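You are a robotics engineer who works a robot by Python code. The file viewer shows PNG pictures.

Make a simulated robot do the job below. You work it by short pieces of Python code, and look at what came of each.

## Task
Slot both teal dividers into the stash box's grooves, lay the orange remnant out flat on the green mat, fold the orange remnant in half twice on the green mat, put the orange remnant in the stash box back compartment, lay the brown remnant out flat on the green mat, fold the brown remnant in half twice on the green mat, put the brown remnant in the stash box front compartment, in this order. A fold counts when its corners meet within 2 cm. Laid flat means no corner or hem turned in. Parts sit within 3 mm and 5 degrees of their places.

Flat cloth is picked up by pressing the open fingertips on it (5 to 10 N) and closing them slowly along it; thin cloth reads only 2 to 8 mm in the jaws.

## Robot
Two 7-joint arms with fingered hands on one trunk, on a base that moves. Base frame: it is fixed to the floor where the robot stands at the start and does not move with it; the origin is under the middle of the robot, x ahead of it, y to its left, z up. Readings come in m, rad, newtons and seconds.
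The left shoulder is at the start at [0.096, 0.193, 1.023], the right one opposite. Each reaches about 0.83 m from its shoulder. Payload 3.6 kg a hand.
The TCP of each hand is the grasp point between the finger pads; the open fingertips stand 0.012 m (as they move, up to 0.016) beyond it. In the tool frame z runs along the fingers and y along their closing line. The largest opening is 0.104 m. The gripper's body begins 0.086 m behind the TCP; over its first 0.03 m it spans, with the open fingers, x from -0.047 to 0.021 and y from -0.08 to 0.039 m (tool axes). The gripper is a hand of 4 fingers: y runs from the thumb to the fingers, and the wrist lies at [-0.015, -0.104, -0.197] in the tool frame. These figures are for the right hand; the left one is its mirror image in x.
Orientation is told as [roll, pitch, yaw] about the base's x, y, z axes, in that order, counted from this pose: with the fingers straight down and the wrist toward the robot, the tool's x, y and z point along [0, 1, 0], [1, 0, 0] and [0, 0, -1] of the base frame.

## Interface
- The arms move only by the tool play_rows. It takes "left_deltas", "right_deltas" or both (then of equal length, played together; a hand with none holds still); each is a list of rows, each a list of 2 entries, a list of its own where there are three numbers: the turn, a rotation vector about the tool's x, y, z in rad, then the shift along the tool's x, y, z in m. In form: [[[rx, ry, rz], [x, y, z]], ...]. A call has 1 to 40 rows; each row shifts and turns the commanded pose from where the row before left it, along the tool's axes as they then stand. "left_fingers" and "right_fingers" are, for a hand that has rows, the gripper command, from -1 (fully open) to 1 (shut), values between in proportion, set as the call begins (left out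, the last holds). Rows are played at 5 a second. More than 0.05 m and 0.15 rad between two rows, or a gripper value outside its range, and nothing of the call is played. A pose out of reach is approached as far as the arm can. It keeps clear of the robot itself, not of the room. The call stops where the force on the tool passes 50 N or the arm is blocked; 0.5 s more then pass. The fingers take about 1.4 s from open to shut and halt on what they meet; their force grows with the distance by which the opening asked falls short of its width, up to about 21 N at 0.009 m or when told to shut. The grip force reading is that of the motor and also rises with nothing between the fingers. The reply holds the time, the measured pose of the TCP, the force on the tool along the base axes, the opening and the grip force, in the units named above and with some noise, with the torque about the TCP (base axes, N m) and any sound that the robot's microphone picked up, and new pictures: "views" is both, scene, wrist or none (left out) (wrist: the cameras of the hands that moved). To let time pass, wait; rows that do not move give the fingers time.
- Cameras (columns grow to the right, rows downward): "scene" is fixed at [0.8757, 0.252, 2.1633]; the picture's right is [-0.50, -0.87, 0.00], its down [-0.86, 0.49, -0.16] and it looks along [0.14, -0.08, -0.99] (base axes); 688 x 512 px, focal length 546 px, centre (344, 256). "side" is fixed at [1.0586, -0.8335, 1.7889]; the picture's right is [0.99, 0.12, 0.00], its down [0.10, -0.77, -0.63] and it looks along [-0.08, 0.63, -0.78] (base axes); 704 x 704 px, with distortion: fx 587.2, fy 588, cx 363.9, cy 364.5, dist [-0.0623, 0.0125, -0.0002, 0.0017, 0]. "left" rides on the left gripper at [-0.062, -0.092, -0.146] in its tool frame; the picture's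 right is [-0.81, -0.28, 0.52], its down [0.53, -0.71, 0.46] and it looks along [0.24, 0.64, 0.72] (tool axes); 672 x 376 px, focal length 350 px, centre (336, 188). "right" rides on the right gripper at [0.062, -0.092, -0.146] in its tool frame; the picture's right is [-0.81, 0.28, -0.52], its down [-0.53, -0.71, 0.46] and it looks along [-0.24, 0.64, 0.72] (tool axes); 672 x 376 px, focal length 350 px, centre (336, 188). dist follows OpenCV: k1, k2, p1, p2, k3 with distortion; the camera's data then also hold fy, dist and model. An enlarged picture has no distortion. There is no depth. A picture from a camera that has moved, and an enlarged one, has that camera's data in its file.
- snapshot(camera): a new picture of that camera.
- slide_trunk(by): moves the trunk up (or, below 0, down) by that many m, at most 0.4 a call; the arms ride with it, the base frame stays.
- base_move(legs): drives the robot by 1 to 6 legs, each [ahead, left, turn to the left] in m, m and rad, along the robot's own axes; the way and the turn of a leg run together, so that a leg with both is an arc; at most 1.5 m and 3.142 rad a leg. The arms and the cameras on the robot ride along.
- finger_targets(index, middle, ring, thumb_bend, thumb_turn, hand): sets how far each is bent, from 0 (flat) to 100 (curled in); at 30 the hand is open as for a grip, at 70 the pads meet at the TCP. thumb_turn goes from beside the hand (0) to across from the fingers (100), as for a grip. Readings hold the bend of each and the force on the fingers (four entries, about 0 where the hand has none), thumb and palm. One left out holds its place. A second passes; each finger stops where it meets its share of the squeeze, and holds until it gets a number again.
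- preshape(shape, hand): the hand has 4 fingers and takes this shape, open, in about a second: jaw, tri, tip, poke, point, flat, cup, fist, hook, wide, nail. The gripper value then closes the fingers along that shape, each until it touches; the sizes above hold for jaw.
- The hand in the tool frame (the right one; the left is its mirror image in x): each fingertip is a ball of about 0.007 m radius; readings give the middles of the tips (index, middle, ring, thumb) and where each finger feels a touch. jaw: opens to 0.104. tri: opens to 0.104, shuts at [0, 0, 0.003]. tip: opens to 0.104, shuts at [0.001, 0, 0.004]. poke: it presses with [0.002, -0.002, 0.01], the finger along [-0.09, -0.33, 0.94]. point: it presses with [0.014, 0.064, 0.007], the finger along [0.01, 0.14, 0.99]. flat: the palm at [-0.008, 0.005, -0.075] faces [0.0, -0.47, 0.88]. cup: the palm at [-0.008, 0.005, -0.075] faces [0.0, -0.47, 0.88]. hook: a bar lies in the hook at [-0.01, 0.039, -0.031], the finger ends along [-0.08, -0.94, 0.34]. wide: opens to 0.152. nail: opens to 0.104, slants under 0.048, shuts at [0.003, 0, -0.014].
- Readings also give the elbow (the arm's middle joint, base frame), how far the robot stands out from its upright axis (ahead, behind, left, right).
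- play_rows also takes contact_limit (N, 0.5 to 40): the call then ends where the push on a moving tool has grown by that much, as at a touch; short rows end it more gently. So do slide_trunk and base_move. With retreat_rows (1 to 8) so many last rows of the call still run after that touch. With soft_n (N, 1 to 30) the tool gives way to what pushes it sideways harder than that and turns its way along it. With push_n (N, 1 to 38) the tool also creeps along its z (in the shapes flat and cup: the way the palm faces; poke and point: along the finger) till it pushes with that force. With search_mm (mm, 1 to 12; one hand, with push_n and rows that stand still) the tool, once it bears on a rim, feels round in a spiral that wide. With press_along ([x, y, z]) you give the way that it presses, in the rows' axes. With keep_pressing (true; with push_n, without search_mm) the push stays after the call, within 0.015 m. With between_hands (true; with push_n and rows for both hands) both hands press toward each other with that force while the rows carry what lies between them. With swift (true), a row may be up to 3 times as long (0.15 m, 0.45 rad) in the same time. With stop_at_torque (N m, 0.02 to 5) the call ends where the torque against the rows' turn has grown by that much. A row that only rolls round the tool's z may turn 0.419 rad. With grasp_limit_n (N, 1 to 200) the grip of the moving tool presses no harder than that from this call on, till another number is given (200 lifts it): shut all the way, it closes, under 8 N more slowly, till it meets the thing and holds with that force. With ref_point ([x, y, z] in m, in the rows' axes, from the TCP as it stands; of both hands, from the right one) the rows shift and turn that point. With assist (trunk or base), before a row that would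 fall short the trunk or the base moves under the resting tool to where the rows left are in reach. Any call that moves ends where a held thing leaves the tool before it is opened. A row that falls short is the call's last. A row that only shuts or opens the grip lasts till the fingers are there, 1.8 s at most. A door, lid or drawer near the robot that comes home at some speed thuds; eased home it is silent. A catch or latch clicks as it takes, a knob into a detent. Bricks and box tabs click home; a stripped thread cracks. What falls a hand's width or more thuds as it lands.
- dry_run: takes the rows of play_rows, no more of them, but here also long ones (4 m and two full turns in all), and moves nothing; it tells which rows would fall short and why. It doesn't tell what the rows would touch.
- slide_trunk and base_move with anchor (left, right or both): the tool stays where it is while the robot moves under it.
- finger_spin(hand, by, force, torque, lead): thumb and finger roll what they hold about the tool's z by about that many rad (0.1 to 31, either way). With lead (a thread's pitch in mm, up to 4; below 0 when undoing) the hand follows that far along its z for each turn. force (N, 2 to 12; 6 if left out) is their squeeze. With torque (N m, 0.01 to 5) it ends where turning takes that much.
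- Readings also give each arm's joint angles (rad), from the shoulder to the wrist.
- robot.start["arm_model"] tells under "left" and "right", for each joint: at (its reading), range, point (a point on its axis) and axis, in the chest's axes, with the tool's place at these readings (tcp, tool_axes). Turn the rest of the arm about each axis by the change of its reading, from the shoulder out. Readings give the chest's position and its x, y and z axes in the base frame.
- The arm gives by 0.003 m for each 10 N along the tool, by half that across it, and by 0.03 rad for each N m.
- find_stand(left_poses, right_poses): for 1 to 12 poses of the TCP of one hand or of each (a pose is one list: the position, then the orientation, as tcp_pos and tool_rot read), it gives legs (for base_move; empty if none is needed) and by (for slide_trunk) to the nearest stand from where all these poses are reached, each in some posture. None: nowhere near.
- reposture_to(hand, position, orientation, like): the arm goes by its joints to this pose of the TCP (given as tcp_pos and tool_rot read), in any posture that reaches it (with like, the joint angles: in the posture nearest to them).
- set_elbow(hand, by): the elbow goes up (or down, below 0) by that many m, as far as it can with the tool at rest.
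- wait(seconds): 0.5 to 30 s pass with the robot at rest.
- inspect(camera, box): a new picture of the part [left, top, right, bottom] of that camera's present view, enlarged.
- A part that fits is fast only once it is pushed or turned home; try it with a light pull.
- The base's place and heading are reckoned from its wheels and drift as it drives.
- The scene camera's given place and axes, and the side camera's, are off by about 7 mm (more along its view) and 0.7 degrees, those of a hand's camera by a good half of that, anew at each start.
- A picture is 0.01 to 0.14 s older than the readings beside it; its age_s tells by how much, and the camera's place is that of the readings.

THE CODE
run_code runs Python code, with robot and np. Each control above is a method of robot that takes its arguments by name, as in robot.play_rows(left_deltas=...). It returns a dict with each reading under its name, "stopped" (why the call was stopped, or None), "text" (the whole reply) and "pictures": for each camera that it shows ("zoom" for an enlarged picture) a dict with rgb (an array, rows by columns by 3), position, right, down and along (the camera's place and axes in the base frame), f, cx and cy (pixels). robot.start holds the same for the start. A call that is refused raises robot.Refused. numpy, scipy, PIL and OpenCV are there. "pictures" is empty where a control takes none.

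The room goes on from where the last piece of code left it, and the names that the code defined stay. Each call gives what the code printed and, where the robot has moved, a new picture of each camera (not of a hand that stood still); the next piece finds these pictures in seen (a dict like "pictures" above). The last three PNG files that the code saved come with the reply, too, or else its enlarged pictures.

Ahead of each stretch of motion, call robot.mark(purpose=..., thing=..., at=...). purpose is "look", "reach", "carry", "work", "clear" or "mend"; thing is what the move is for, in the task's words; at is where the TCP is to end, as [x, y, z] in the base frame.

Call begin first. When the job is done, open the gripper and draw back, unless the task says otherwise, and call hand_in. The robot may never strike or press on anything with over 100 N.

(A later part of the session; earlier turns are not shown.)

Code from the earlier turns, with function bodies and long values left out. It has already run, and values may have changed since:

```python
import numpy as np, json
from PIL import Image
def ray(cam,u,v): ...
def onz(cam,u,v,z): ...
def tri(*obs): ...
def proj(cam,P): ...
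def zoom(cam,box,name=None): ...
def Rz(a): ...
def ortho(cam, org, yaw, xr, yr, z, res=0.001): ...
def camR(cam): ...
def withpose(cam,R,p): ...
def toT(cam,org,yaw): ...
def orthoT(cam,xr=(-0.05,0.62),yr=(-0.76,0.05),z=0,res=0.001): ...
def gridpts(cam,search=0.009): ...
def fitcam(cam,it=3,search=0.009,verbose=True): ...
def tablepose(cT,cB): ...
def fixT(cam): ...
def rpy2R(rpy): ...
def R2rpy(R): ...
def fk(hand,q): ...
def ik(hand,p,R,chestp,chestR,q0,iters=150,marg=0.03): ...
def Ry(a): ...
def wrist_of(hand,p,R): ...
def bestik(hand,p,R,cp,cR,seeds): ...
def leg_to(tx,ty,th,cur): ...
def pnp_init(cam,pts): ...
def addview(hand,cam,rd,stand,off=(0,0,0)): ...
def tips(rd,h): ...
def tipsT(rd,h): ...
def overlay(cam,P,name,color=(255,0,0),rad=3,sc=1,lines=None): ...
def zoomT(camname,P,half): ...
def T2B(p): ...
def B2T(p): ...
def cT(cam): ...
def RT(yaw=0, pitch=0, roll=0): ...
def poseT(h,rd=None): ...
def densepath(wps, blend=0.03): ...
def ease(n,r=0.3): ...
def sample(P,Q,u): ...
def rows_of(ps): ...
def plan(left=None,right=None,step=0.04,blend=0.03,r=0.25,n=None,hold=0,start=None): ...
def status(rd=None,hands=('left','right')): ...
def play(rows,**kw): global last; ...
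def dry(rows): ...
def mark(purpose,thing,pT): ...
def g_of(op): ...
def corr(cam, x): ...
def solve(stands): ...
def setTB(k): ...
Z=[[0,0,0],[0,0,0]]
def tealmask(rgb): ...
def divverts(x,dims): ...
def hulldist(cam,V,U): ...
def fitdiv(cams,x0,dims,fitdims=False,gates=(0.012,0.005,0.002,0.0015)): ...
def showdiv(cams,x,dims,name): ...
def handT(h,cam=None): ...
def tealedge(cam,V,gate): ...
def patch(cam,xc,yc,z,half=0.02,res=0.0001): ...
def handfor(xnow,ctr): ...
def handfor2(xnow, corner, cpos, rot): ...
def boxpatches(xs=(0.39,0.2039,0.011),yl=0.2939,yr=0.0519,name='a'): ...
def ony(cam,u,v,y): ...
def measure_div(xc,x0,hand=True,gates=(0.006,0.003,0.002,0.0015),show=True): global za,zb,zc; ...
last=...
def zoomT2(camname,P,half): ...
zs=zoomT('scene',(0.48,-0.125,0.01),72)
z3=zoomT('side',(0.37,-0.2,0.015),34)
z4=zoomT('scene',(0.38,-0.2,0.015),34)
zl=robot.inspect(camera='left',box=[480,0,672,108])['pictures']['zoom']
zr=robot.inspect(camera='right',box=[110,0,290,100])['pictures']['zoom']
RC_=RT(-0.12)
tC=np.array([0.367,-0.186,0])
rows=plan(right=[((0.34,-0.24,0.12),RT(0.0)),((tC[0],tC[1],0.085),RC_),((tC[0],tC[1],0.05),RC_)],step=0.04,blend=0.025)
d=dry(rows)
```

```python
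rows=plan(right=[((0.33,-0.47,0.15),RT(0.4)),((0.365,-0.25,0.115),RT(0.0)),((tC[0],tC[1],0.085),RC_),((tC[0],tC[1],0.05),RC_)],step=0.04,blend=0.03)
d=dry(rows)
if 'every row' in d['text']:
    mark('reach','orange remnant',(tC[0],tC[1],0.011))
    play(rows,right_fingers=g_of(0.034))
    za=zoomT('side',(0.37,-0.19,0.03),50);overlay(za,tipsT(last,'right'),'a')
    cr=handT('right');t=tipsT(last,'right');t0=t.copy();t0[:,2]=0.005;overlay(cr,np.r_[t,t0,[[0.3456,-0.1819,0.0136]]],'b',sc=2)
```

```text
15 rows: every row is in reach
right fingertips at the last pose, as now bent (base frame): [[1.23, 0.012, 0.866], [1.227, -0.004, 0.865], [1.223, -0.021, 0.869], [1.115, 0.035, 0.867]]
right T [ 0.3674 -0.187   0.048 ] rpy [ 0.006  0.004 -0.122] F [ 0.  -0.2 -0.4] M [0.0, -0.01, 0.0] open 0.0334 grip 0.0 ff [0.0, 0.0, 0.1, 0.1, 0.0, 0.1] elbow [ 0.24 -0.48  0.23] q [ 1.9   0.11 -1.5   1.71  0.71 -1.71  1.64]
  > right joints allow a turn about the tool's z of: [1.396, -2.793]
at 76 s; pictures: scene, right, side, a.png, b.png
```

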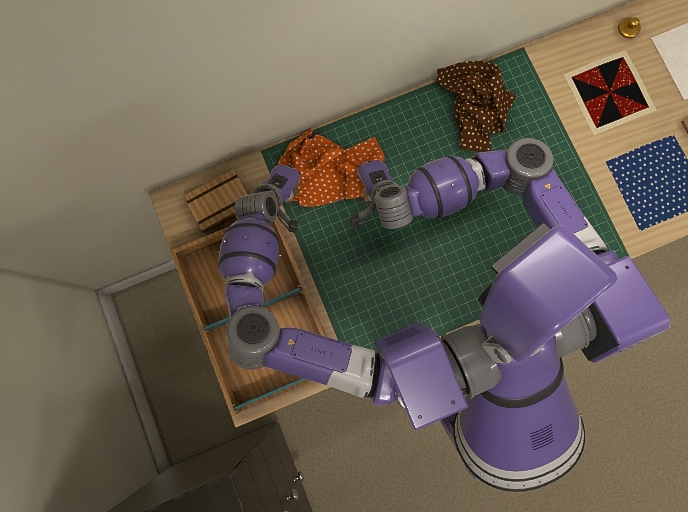

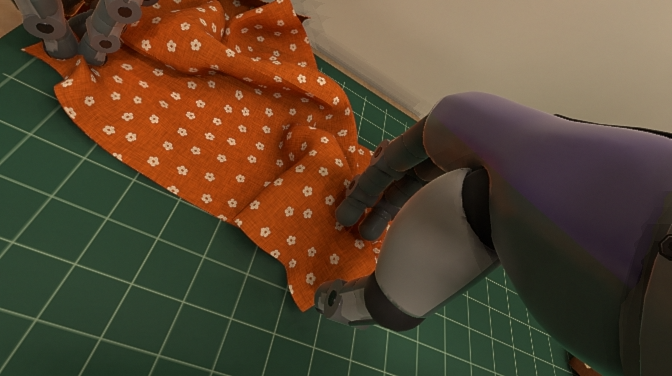

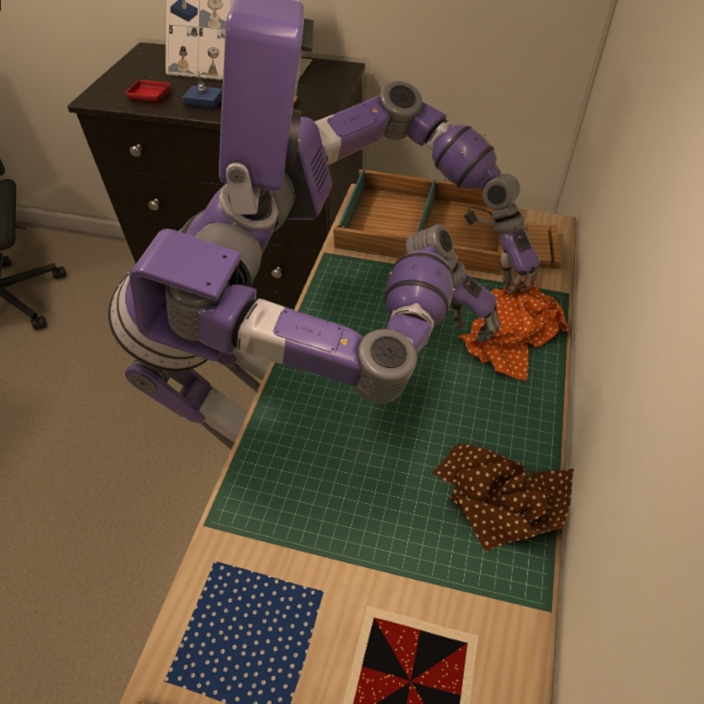

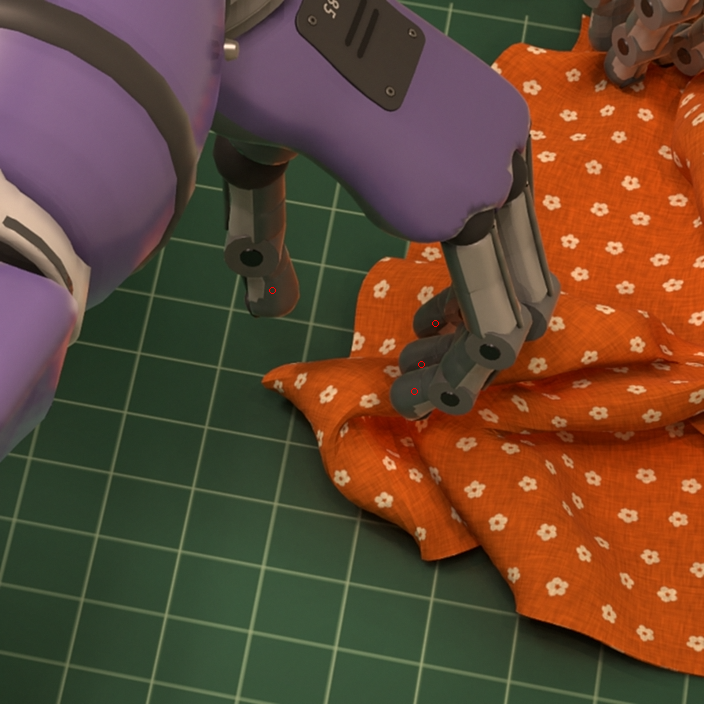

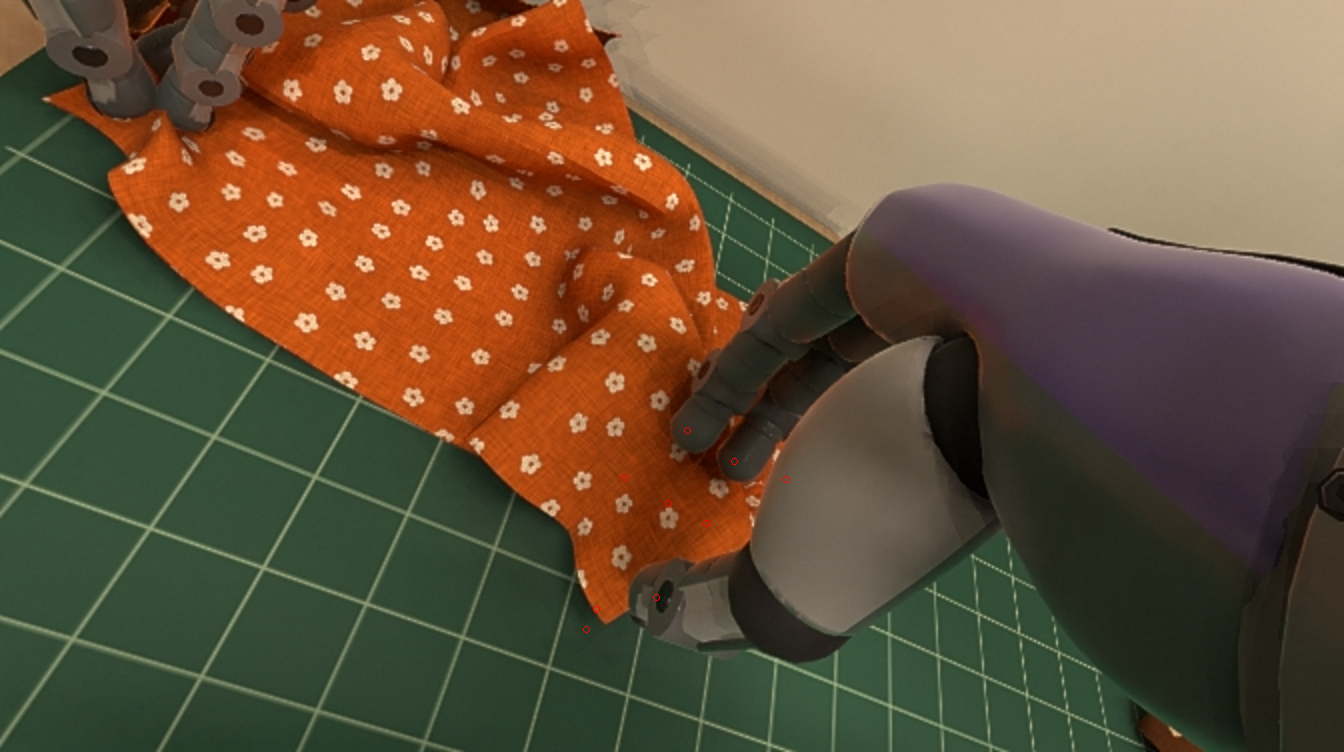

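```python
def pinch(h,tgt,R,push=7,lim=7.9,n=7,step=0.005):
    global last
    play(plan(**{h:[((tgt[0],tgt[1],0.004),R)]},step=step,r=0),contact_limit=4)
    play({h+'_deltas':[Z]*n},**{h+'_fingers':1},push_n=push,grasp_limit_n=lim)
    print(last[h+'_fingertips'],last['t'])
mark('reach','orange remnant',(0.369,-0.185,0.011))
pinch('right',(0.369,-0.185),RC_)
zz=zoomT('side',(0.37,-0.19,0.02),40);Image.fromarray(zz['rgb']).save('a.png')
zl=robot.inspect(camera='right',box=[220,170,440,340])['pictures']['zoom'];Image.fromarray(zl['rgb']).save('b.png')
```

```text
STOPPED: stopped in row 10 (right hand): the force on the tool changed by as much as was asked; the commanded pose now lies on the row's line, as far along as the tool got
right T [ 0.3691 -0.184   0.0138] rpy [-0.002 -0.003 -0.122] F [ 0.8 -0.2  2.5] M [-0.06, -0.06, -0.02] open 0.0334 grip 0.1 ff [0.0, 0.0, 0.0, 0.0, 0.0, 0.1] elbow [ 0.24 -0.47  0.21] q [ 1.85  0.1  -1.56  1.67  0.66 -1.66  1.66]
  > right joints allow a turn about the tool's z of: [1.396, -2.793]
  > stopped in row 10 (right hand): the force on the tool changed by as much as was asked; the commanded pose now lies on the row's line, as far along as the tool got
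right T [ 0.3704 -0.184   0.0147] rpy [-0.    -0.002 -0.121] F [0.4 0.1 5. ] M [-0.03, 0.03, 0.02] open 0.0 grip 7.5 ff [0.0, 0.0, 0.1, 0.1, 0.1, 0.0] elbow [ 0.24 -0.47  0.22] q [ 1.85  0.1  -1.56  1.67  0.66 -1.66  1.66]
  > right joints allow a turn about the tool's z of: [1.396, -2.793]
[[0.0055, 0.006, 0.0045], [-0.0111, 0.0048, 0.0034], [-0.0282, -0.0005, -0.0008], [0.0004, -0.0092, 0.0042]] 80.7
at 81 s; pictures: scene, right, side, a.png, b.png
```

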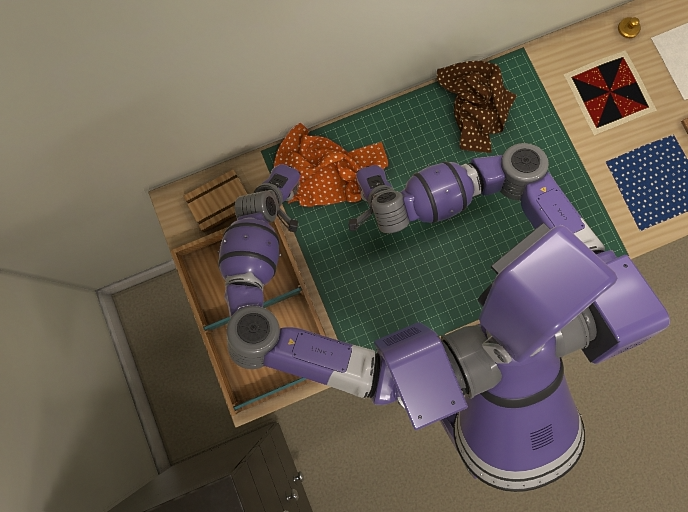

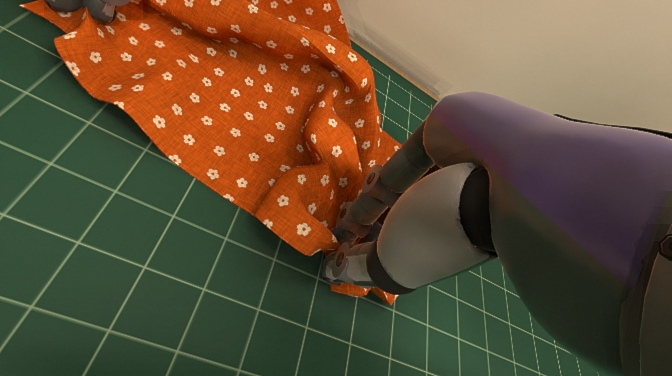

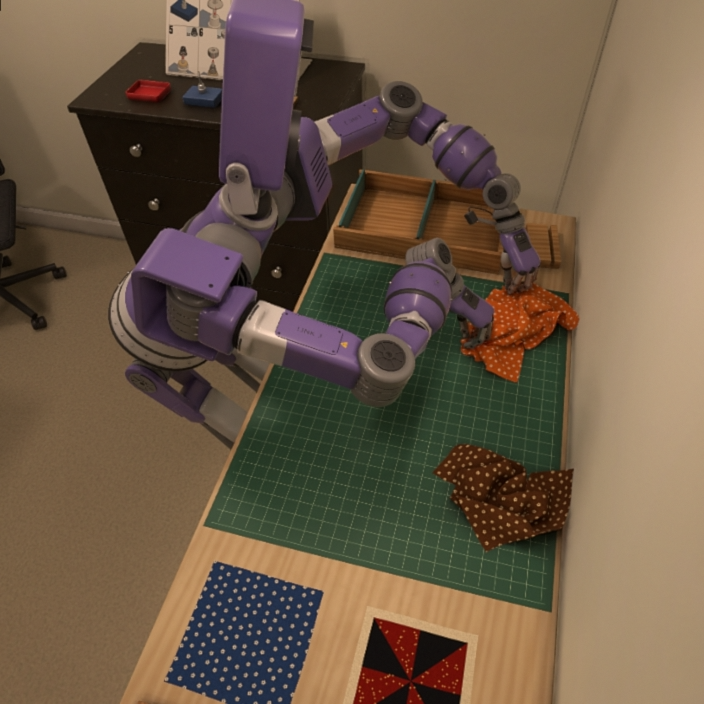

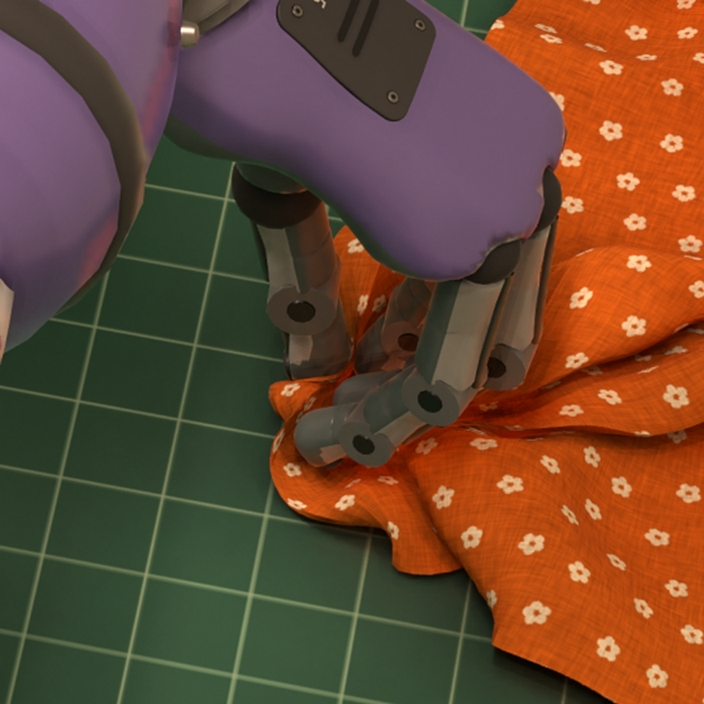

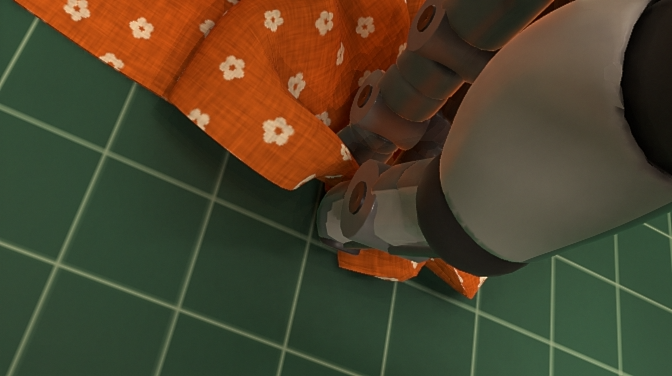

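```python
pl,Rl=poseT('left');pr,Rr=poseT('right')
L=[(pl+[0,0,0.03],Rl),((0.385,-0.075,0.20),RT(-0.7))];Rr_=[(pr+[0,0,0.03],Rr),((0.375,-0.305,0.20),RT(0.6))]
rows=plan(left=L,right=Rr_,step=0.022,blend=0.02);d=dry(rows)
if 'every row' in d['text']:
    mark('work','orange remnant',(0.385,-0.075,0.20))
    play(rows,grasp_limit_n=12)
    zz=zoomT('side',(0.40,-0.19,0.12),110);Image.fromarray(zz['rgb']).save('a.png')
    zz=zoomT('scene',(0.40,-0.19,0.12),110);Image.fromarray(zz['rgb']).save('b.png')
```

```text
16 rows: every row is in reach
left fingertips at the last pose, as now bent (base frame): [[1.202, 0.12, 1.015], [1.214, 0.133, 1.015], [1.223, 0.147, 1.019], [1.197, 0.133, 1.016]]
right fingertips at the last pose, as now bent (base frame): [[1.166, -0.089, 1.013], [1.173, -0.104, 1.014], [1.175, -0.122, 1.018], [1.155, -0.1, 1.014]]
left T [ 0.3849 -0.0761  0.2002] rpy [-0.003 -0.007 -0.696] F [ 0.  -0.3  0.2] M [0.0, 0.03, 0.0] open 0.0002 grip 12.7 ff [0.0, 0.0, 0.0, 0.1, 0.0, 0.0] elbow [0.08 0.17 0.4 ] q [-0.28  2.11  0.95  1.86  1.92 -0.86  0.  ]
right T [ 0.3744 -0.3032  0.1981] rpy [-0.01   0.003  0.601] F [-0.4  0.1 -0.7] M [-0.03, 0.02, -0.05] open 0.0 grip 11.9 ff [0.0, 0.1, 0.0, 0.0, 0.0, 0.0] elbow [ 0.21 -0.63  0.3 ] q [ 2.1   0.62 -1.22  1.94  1.25 -1.41  0.7 ]
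  > left joints allow a turn about the tool's z of: [1.745, -2.094]
  > right joints allow a turn about the tool's z of: [2.967, -2.443]
at 85 s; pictures: scene, right, left, side, a.png, b.png
```

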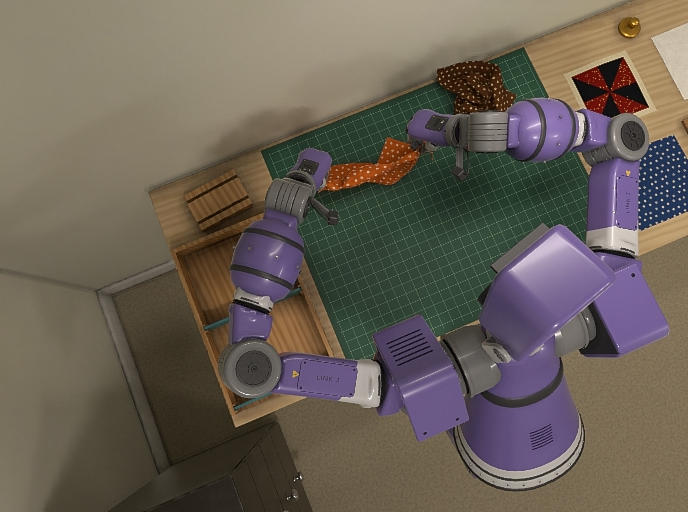

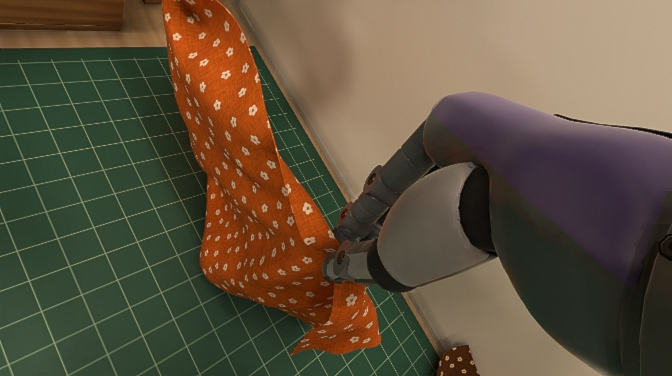

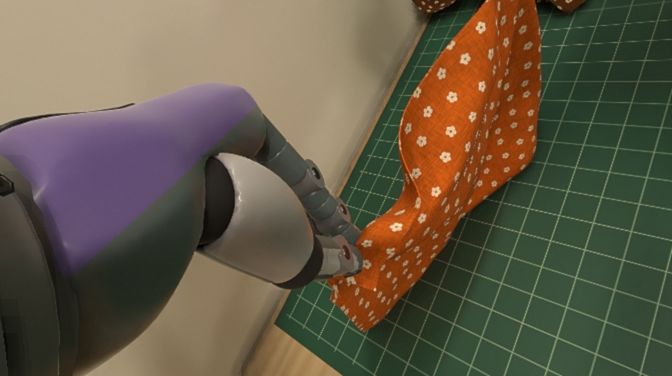

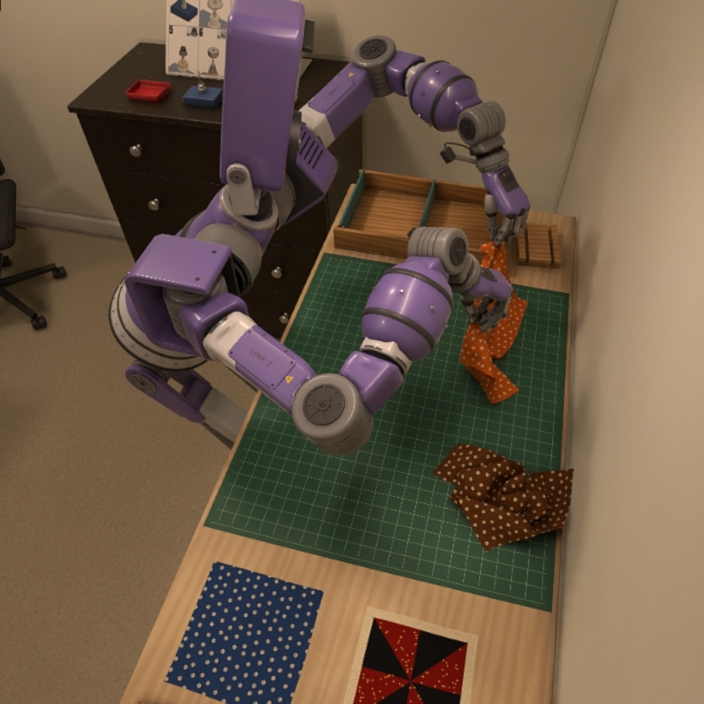

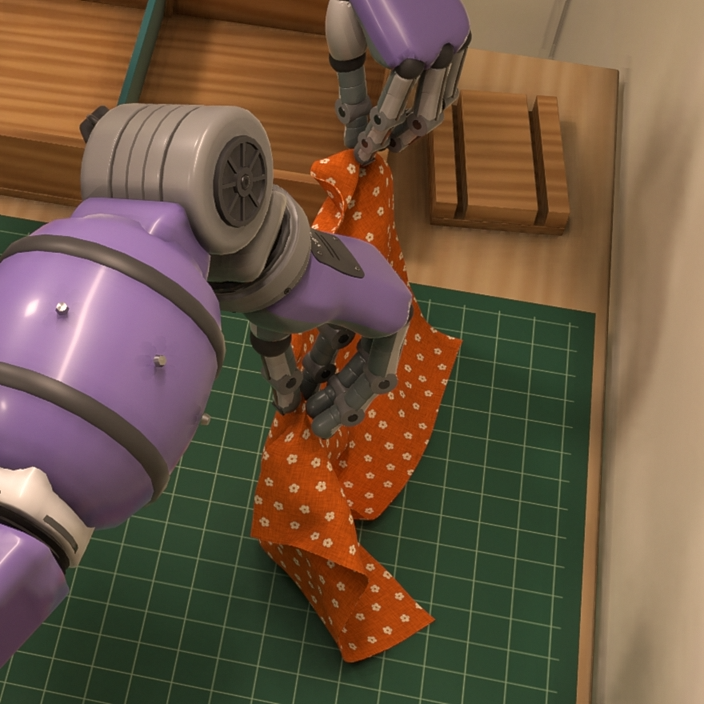

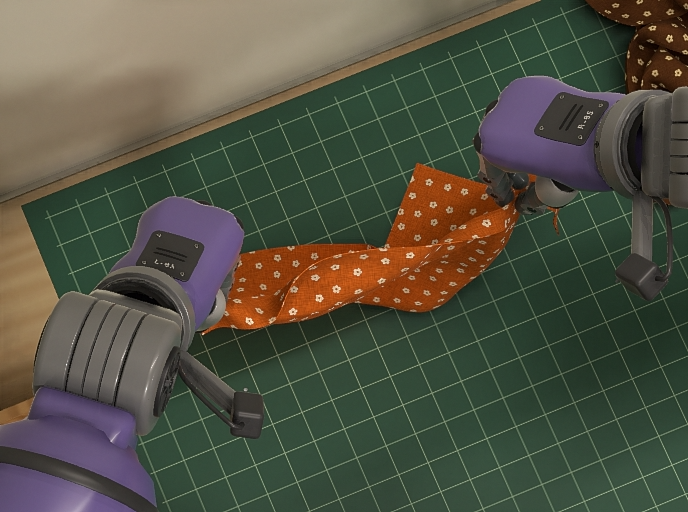

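```python
zr=robot.inspect(camera='right',box=[190,190,470,376])['pictures']['zoom'];Image.fromarray(zr['rgb']).save('a.png')
z3=zoomT('side',(0.38,-0.32,0.13),58);Image.fromarray(z3['rgb']).save('b.png')
z4=zoomT('scene',(0.38,-0.31,0.15),58);Image.fromarray(z4['rgb']).save('c.png')
```

```text
at 85 s; pictures: a.png, b.png, c.png
```

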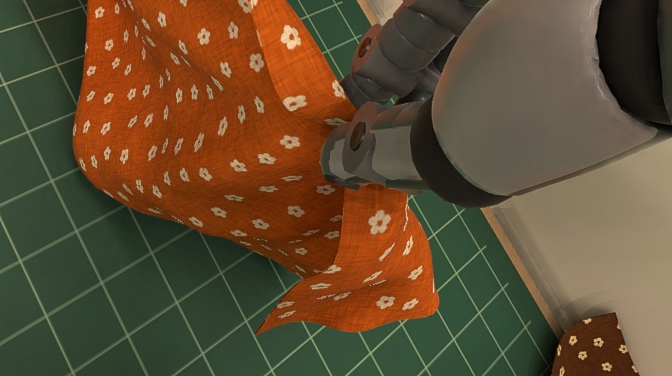

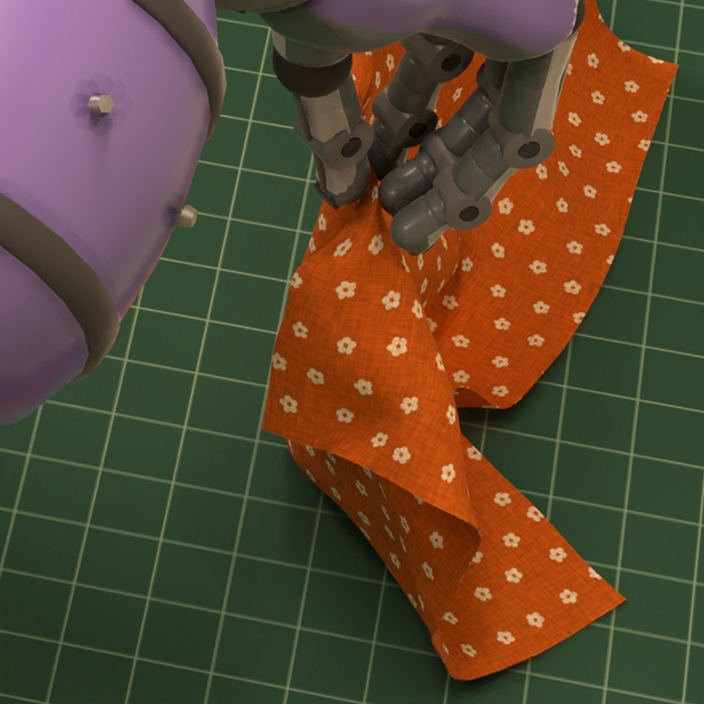

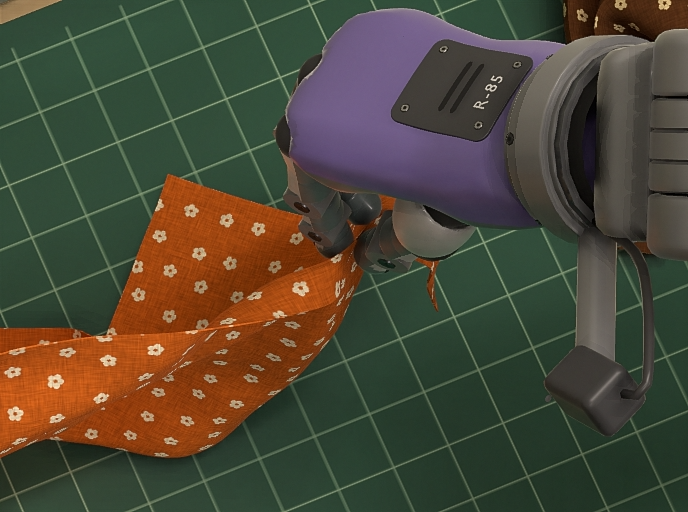

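```python
def RTh(yaw,fw=0): return Ry(-fw)@RT(yaw)   # fw>0: fingers lean forward about the table's y axis
L=[((0.43,-0.072,0.31),RTh(-0.7,0.2)),((0.49,-0.070,0.365),RTh(-0.7,0.35))]
Rr_=[((0.43,-0.305,0.31),RTh(0.45,0.2)),((0.49,-0.305,0.365),RTh(0.35,0.35))]
rows=plan(left=L,right=Rr_,step=0.025,blend=0.03);d=dry(rows)
if 'every row' in d['text']:
    mark('work','orange remnant',L[-1][0])
    play(rows)
    zz=zoomT('side',(0.47,-0.2,0.18),130);Image.fromarray(zz['rgb']).save('a.png')
    zz=zoomT('scene',(0.47,-0.2,0.18),130);Image.fromarray(zz['rgb']).save('b.png')
```

```text
11 rows: every row is in reach
left fingertips at the last pose, as now bent (base frame): [[1.309, 0.111, 1.18], [1.318, 0.126, 1.184], [1.327, 0.138, 1.19], [1.305, 0.123, 1.179]]
right fingertips at the last pose, as now bent (base frame): [[1.285, -0.108, 1.181], [1.286, -0.124, 1.183], [1.283, -0.141, 1.187], [1.272, -0.115, 1.178]]
left T [ 0.4893 -0.0705  0.3633] rpy [ 0.237 -0.267 -0.733] F [-0.3  0.7 -0.2] M [0.01, -0.01, 0.0] open 0.0002 grip 11.9 ff [0.0, 0.0, 0.1, 0.1, 0.1, 0.1] elbow [0.1  0.13 0.45] q [-0.26  2.3   1.15  1.44  1.98 -0.87 -0.23]
right T [ 0.4889 -0.3058  0.3641] rpy [-0.118 -0.324  0.374] F [ 0.4  0.3 -0.7] M [0.0, 0.01, -0.01] open 0.0 grip 11.5 ff [0.0, 0.0, 0.0, 0.1, 0.0, 0.0] elbow [ 0.22 -0.58  0.37] q [ 2.35  0.44 -1.17  1.54  1.04 -1.41  0.67]
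  > left joints allow a turn about the tool's z of: [0.698, -1.571]
  > right joints allow a turn about the tool's z of: [1.92, -1.396]
at 89 s; pictures: scene, right, left, side, a.png, b.png
```

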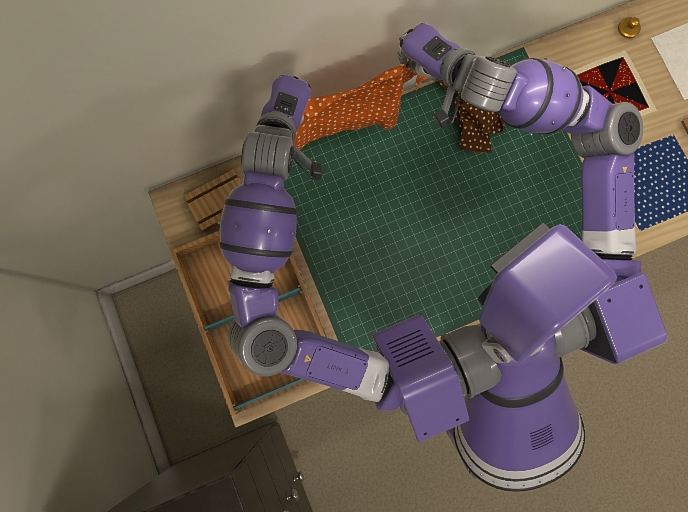

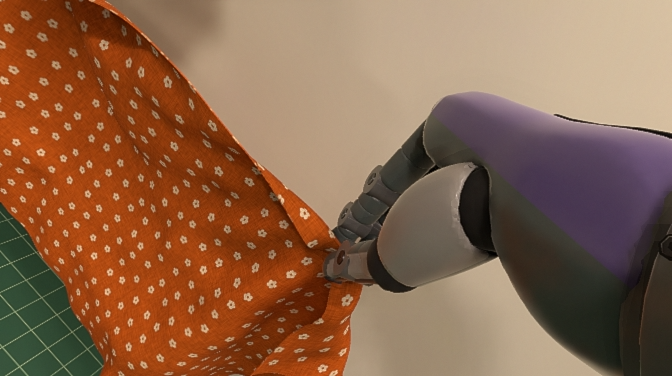

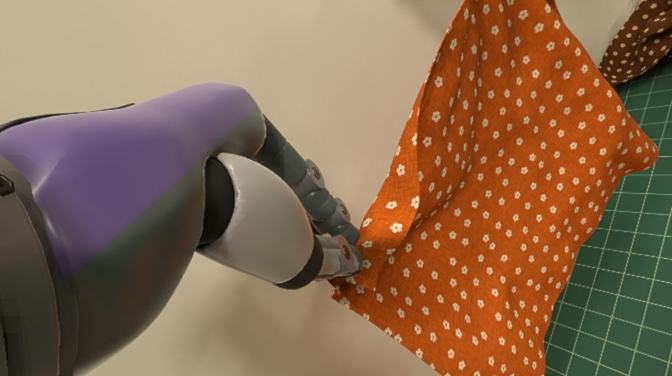

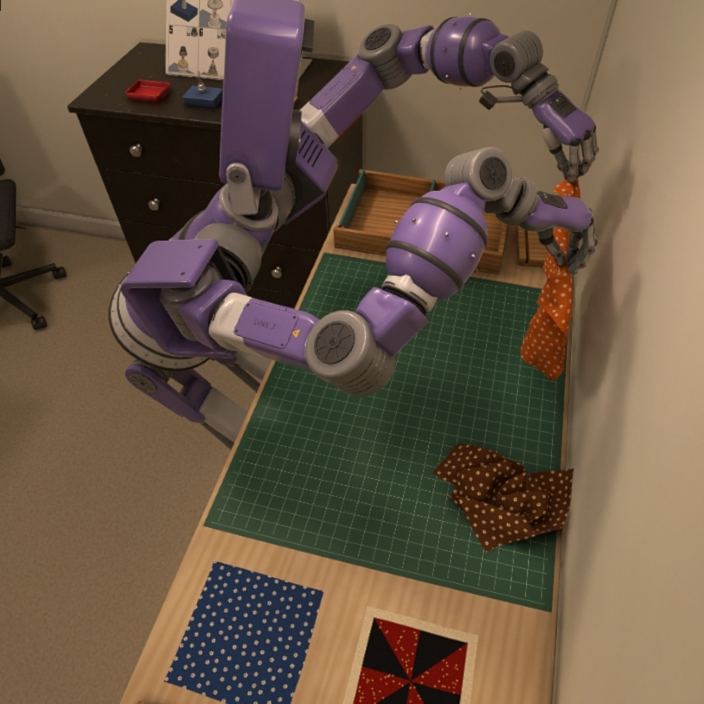

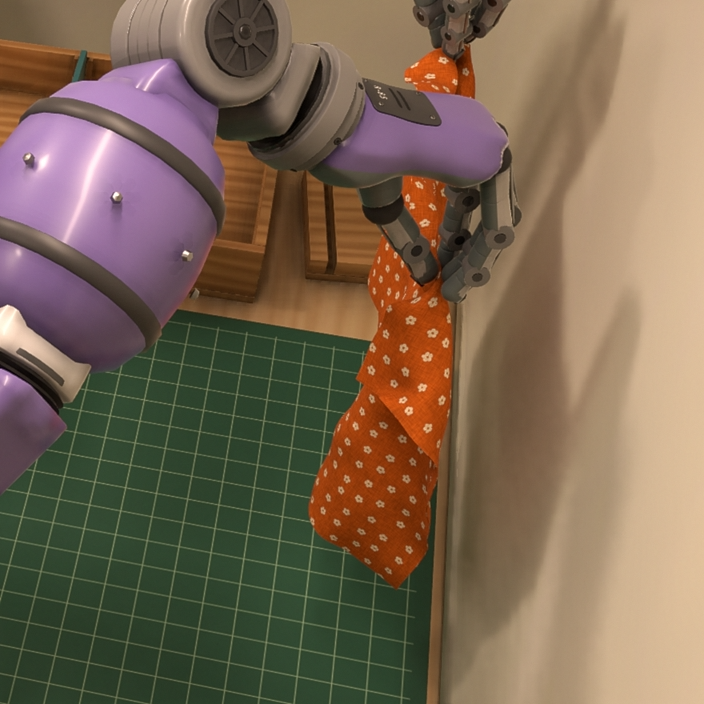

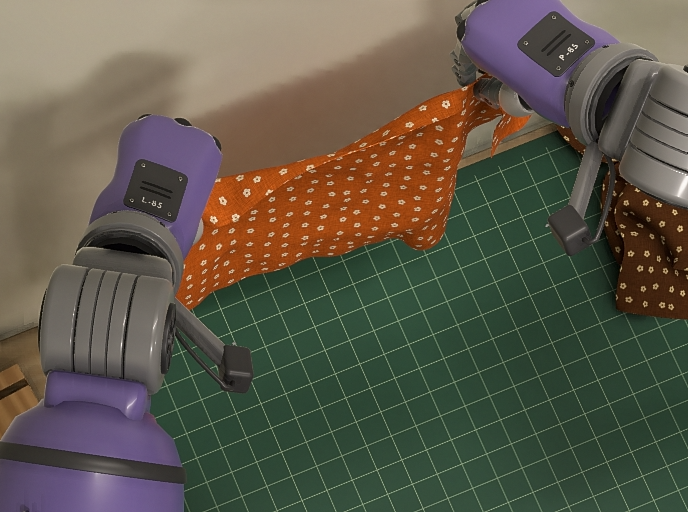

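```python
L=[((0.475,-0.070,0.32),RTh(-0.7,0.25)),((0.335,-0.068,0.185),RTh(-0.7,0.0))]
Rr_=[((0.475,-0.305,0.32),RTh(0.35,0.25)),((0.335,-0.305,0.185),RTh(0.35,0.0))]
rows=plan(left=L,right=Rr_,step=0.02,blend=0.03);d=dry(rows)
if 'every row' in d['text']:
    mark('work','orange remnant',L[-1][0])
    play(rows)
    zz=zoomT('side',(0.42,-0.22,0.05),110);Image.fromarray(zz['rgb']).save('a.png')
    zz=zoomT('scene',(0.42,-0.22,0.05),110);Image.fromarray(zz['rgb']).save('b.png')
```

```text
15 rows: every row is in reach
left fingertips at the last pose, as now bent (base frame): [[1.153, 0.135, 1.003], [1.164, 0.148, 1.003], [1.174, 0.161, 1.006], [1.15, 0.146, 1.004]]
right fingertips at the last pose, as now bent (base frame): [[1.132, -0.087, 1.0], [1.134, -0.103, 1.001], [1.131, -0.121, 1.005], [1.118, -0.094, 1.001]]
left T [ 0.3356 -0.0648  0.1873] rpy [-0.006  0.005 -0.702] F [-0.1  0.2 -0.2] M [0.0, -0.02, -0.04] open 0.0002 grip 12.2 ff [0.1, 0.0, 0.0, 0.1, 0.0, 0.0] elbow [0.04 0.19 0.39] q [-0.21  1.96  0.92  2.05  1.83 -0.91  0.08]
right T [ 0.3366 -0.3049  0.1848] rpy [ 0.002 -0.004  0.346] F [ 0.4 -1.2  0. ] M [0.01, 0.02, -0.02] open 0.0 grip 12.0 ff [0.0, 0.0, 0.0, 0.0, 0.0, 0.0] elbow [ 0.21 -0.63  0.31] q [ 2.12  0.62 -1.27  2.13  1.14 -1.56  1.12]
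  > left joints allow a turn about the tool's z of: [2.443, -2.443]
  > right joints allow a turn about the tool's z of: [2.618, -3.665]
at 94 s; pictures: scene, right, left, side, a.png, b.png
```

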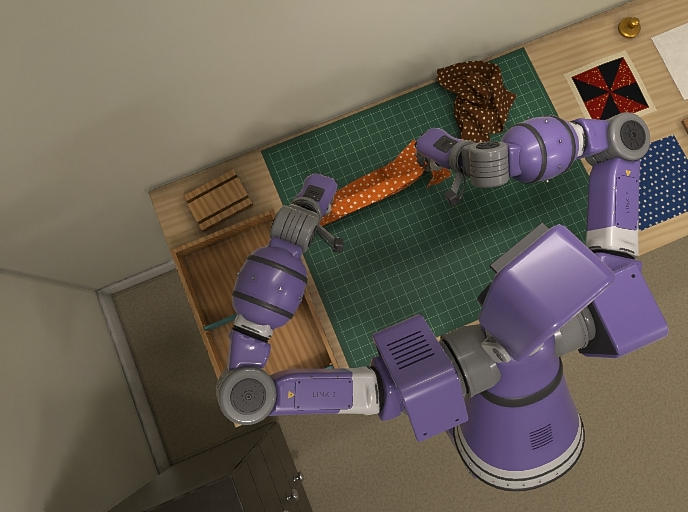

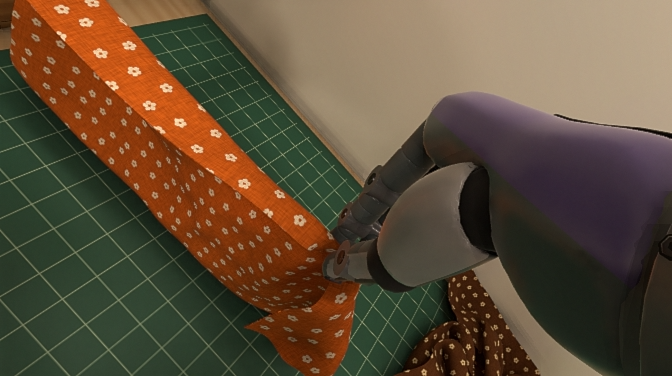

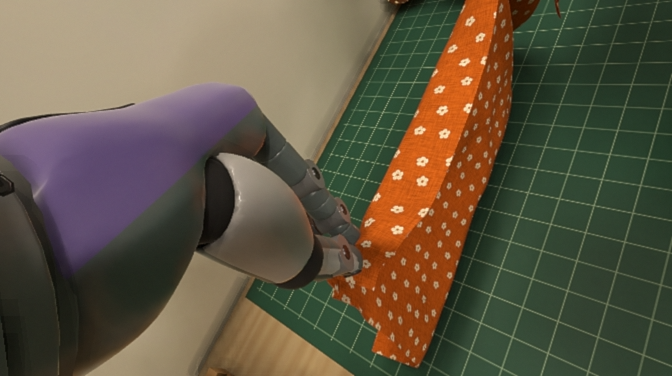

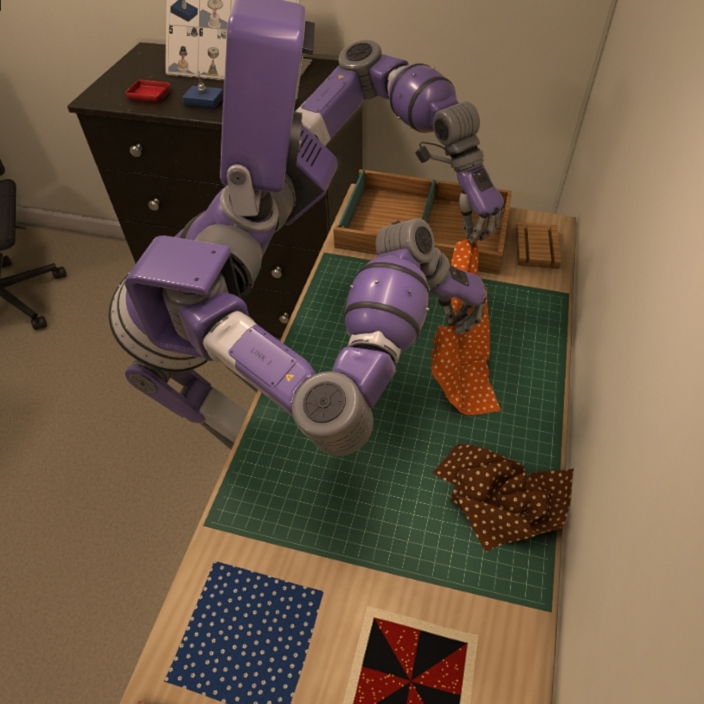

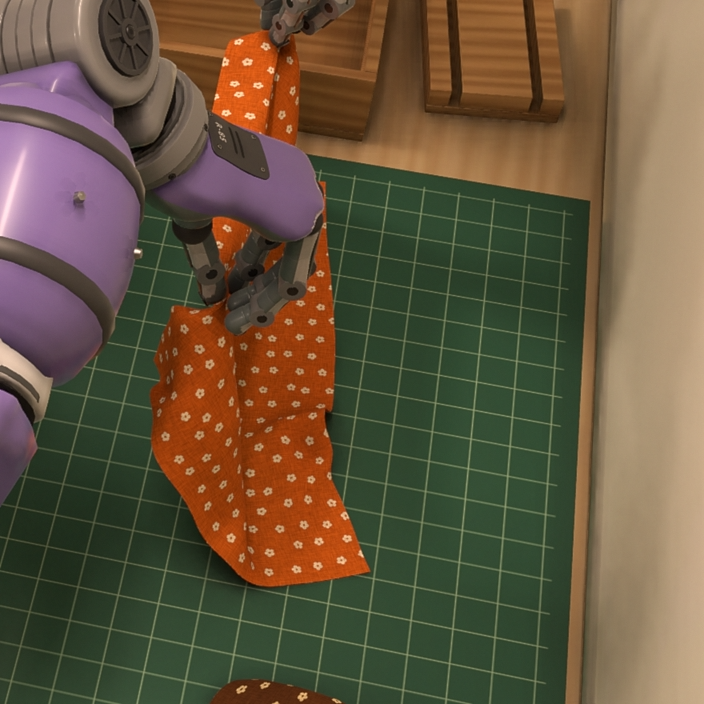

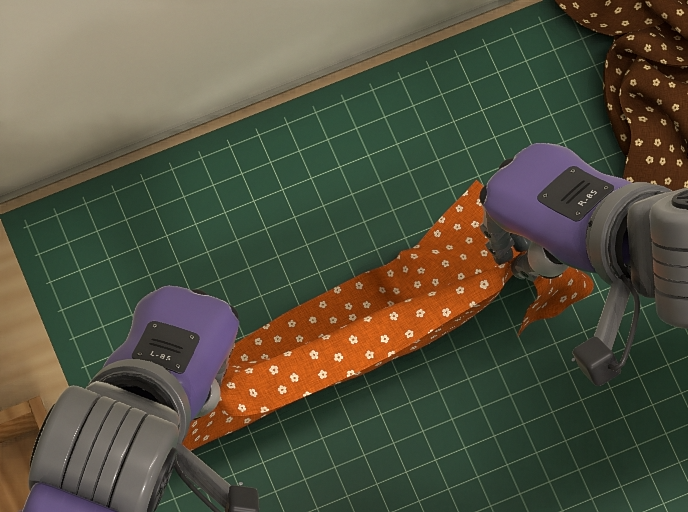

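```python
zd=zoomT('side',(0.42,-0.22,0.05),110)
print('B',onz(zd,370,572,0.001),'D',onz(zd,325,183,0.001))
mark('work','orange remnant',poseT('left')[0])
last=robot.base_move(legs=[[-0.12,0.02,0]],anchor='both');status();print(last['robot x, y, heading'])
cl=robot.snapshot(camera='left')['pictures']['left'];cr=robot.snapshot(camera='right')['pictures']['right']
try:
    addview('left',cl,last,2);addview('right',cr,last,2)
    HE,sc,stt=solve([1,2]);print(stt,sc)
except Exception as e: print(e)
```

```text
B [ 0.4545 -0.3518  0.001 ] D [ 0.3854 -0.0109  0.001 ]
left T [ 0.3372 -0.0671  0.1867] rpy [-0.006  0.004 -0.702] F [ 0.1 -1.1  0.3] M [0.0, 0.01, 0.01] open 0.0002 grip 11.9 ff [0.1, 0.0, 0.1, 0.1, 0.0, 0.1] elbow [0.01 0.15 0.41] q [-0.46  2.3   1.01  1.55  2.05 -0.83 -0.17]
right T [ 0.3385 -0.3058  0.1844] rpy [ 0.002 -0.004  0.344] F [-0.2  0.7  0.2] M [0.0, -0.02, 0.0] open 0.0 grip 11.9 ff [0.0, 0.0, 0.1, 0.1, 0.0, 0.1] elbow [ 0.1  -0.59  0.3 ] q [ 2.1   0.54 -1.27  1.66  1.13 -1.38  0.75]
[0.5356, 0.0199, -0.124]
n 109 rms px 0.054823173971024035
left table [0.8312 0.2503 0.8237] [-0.2121  0.2797 -7.29  ]
n 70 rms px 0.05070814421409391
right table [0.8394 0.2473 0.8234] [ 0.1087 -0.065  -7.3916]
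[-0.3  0.   0.5  0.2  1.5 -0.5] [ 0.1  0.1  0.4 -0.6  0.6  0.1] [-0.3  0.2 -0.6  0.9  0.3 -0.2] [ 0.7  0.1 -0.1 -0.4  1.   0.1] [ 0.3 -0.4 -0.1  0.4 -1.   0.4] [-0.5  0.5] [0.2 0. ] [-0.3  1.4] [-0.4 -0.2] [ 0.1 -0.8] [ 1.4 -0.4] [ 0.2 -1.1] [-0.3  0.8] [-0.3  1.6] [0.  0.3] [-0.1  0. ] [-0.1  0. ] [ 0.  -0.1] [-0.1  0.2] [-0.3  0.5] [-0.3  0.4] [ 0.1 -0.2] [-0.6 -1.2  0.5  0.6  0.6  0.3] [ 0.2 -0.3 -0.8 -2.2  0.5 -0.6] [-0.3] 
{1: (array([0.8313, 0.2514, 0.8207]), np.float64(-0.12615459141791618)), 2: (array([0.8325, 0.2504, 0.8207]), np.float64(-0.12458348106026658))} 0.998301135876481
at 98 s; pictures: scene, side, 286_zoom.png
```

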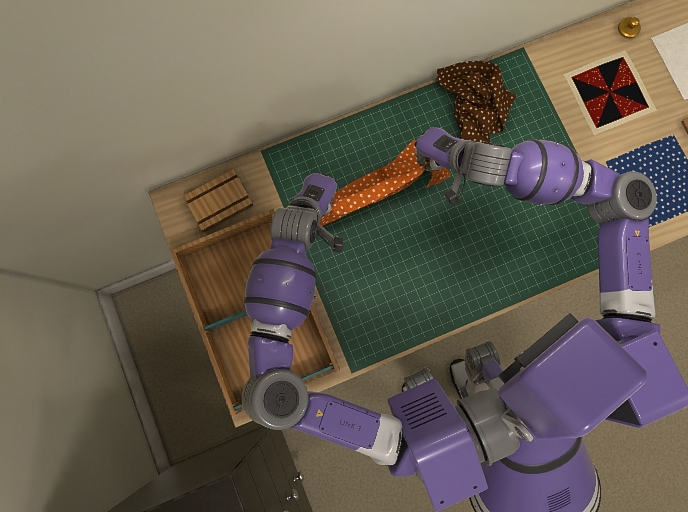

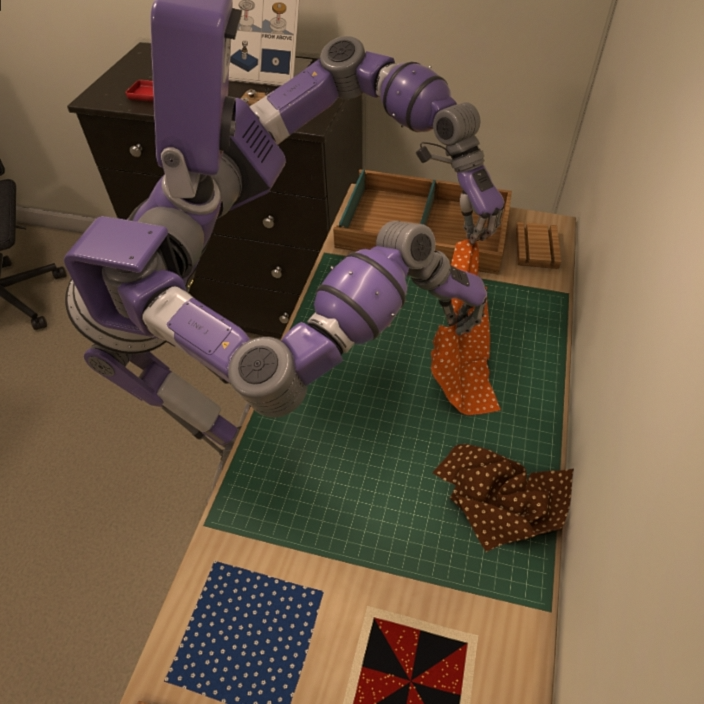

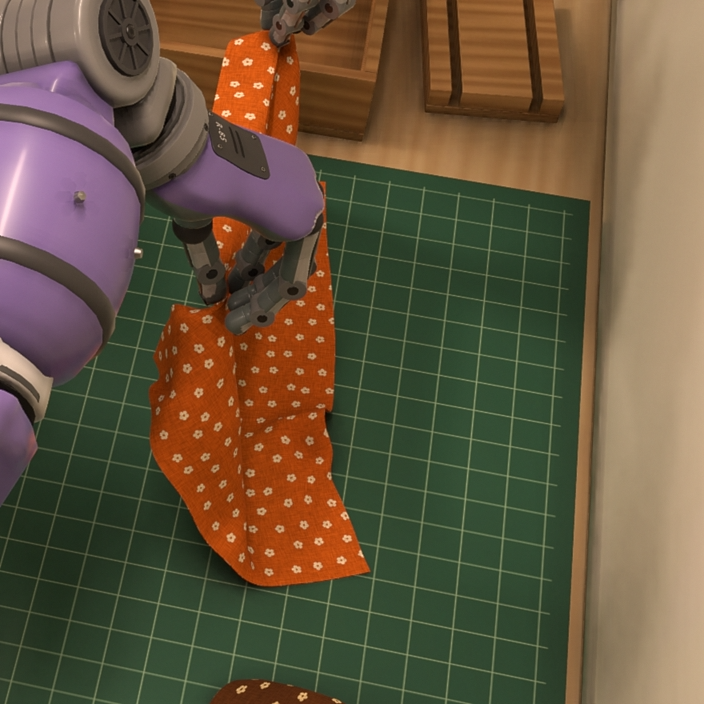

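```python
setTB(2)
L=[((0.205,-0.066,0.075),RTh(-0.7,-0.25))]
Rr_=[((0.178,-0.300,0.075),RTh(0.35,-0.25))]
rows=plan(left=L,right=Rr_,step=0.018);d=dry(rows)
def look(P=(0.27,-0.2,0.02),hs=115,hd=125):
    global zs,zd
    zd=zoomT('side',P,hd);Image.fromarray(zd['rgb']).save('a.png')
    zs=zoomT('scene',P,hs);Image.fromarray(zs['rgb']).save('b.png')
if 'every row' in d['text']:
    mark('work','orange remnant',L[-1][0])
    play(rows);look()
```

```text
14 rows: every row is in reach
left fingertips at the last pose, as now bent (base frame): [[1.025, 0.153, 0.891], [1.035, 0.166, 0.89], [1.046, 0.179, 0.891], [1.022, 0.164, 0.893]]
right fingertips at the last pose, as now bent (base frame): [[0.976, -0.062, 0.89], [0.978, -0.078, 0.89], [0.977, -0.096, 0.894], [0.963, -0.069, 0.894]]
left T [ 0.2044 -0.0662  0.0745] rpy [-0.162  0.189 -0.719] F [ 0.1 -0.3  0.7] M [0.02, -0.01, 0.02] open 0.0002 grip 11.7 ff [0.0, 0.1, 0.0, 0.0, 0.0, 0.0] elbow [-0.03  0.19  0.38] q [-0.45  2.12  0.8   1.96  1.88 -0.76  0.06]
right T [ 0.1775 -0.301   0.0755] rpy [0.084 0.238 0.358] F [ 0.3 -0.2 -1.2] M [0.03, 0.0, 0.0] open 0.0 grip 12.1 ff [0.0, 0.0, 0.0, 0.1, 0.0, 0.0] elbow [ 0.07 -0.63  0.24] q [ 1.9   0.67 -1.34  2.13  1.14 -1.48  1.1 ]
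  > left joints allow a turn about the tool's z of: [1.92, -2.094]
  > right joints allow a turn about the tool's z of: [2.618, -3.665]
at 101 s; pictures: scene, right, left, side, a.png, b.png
```

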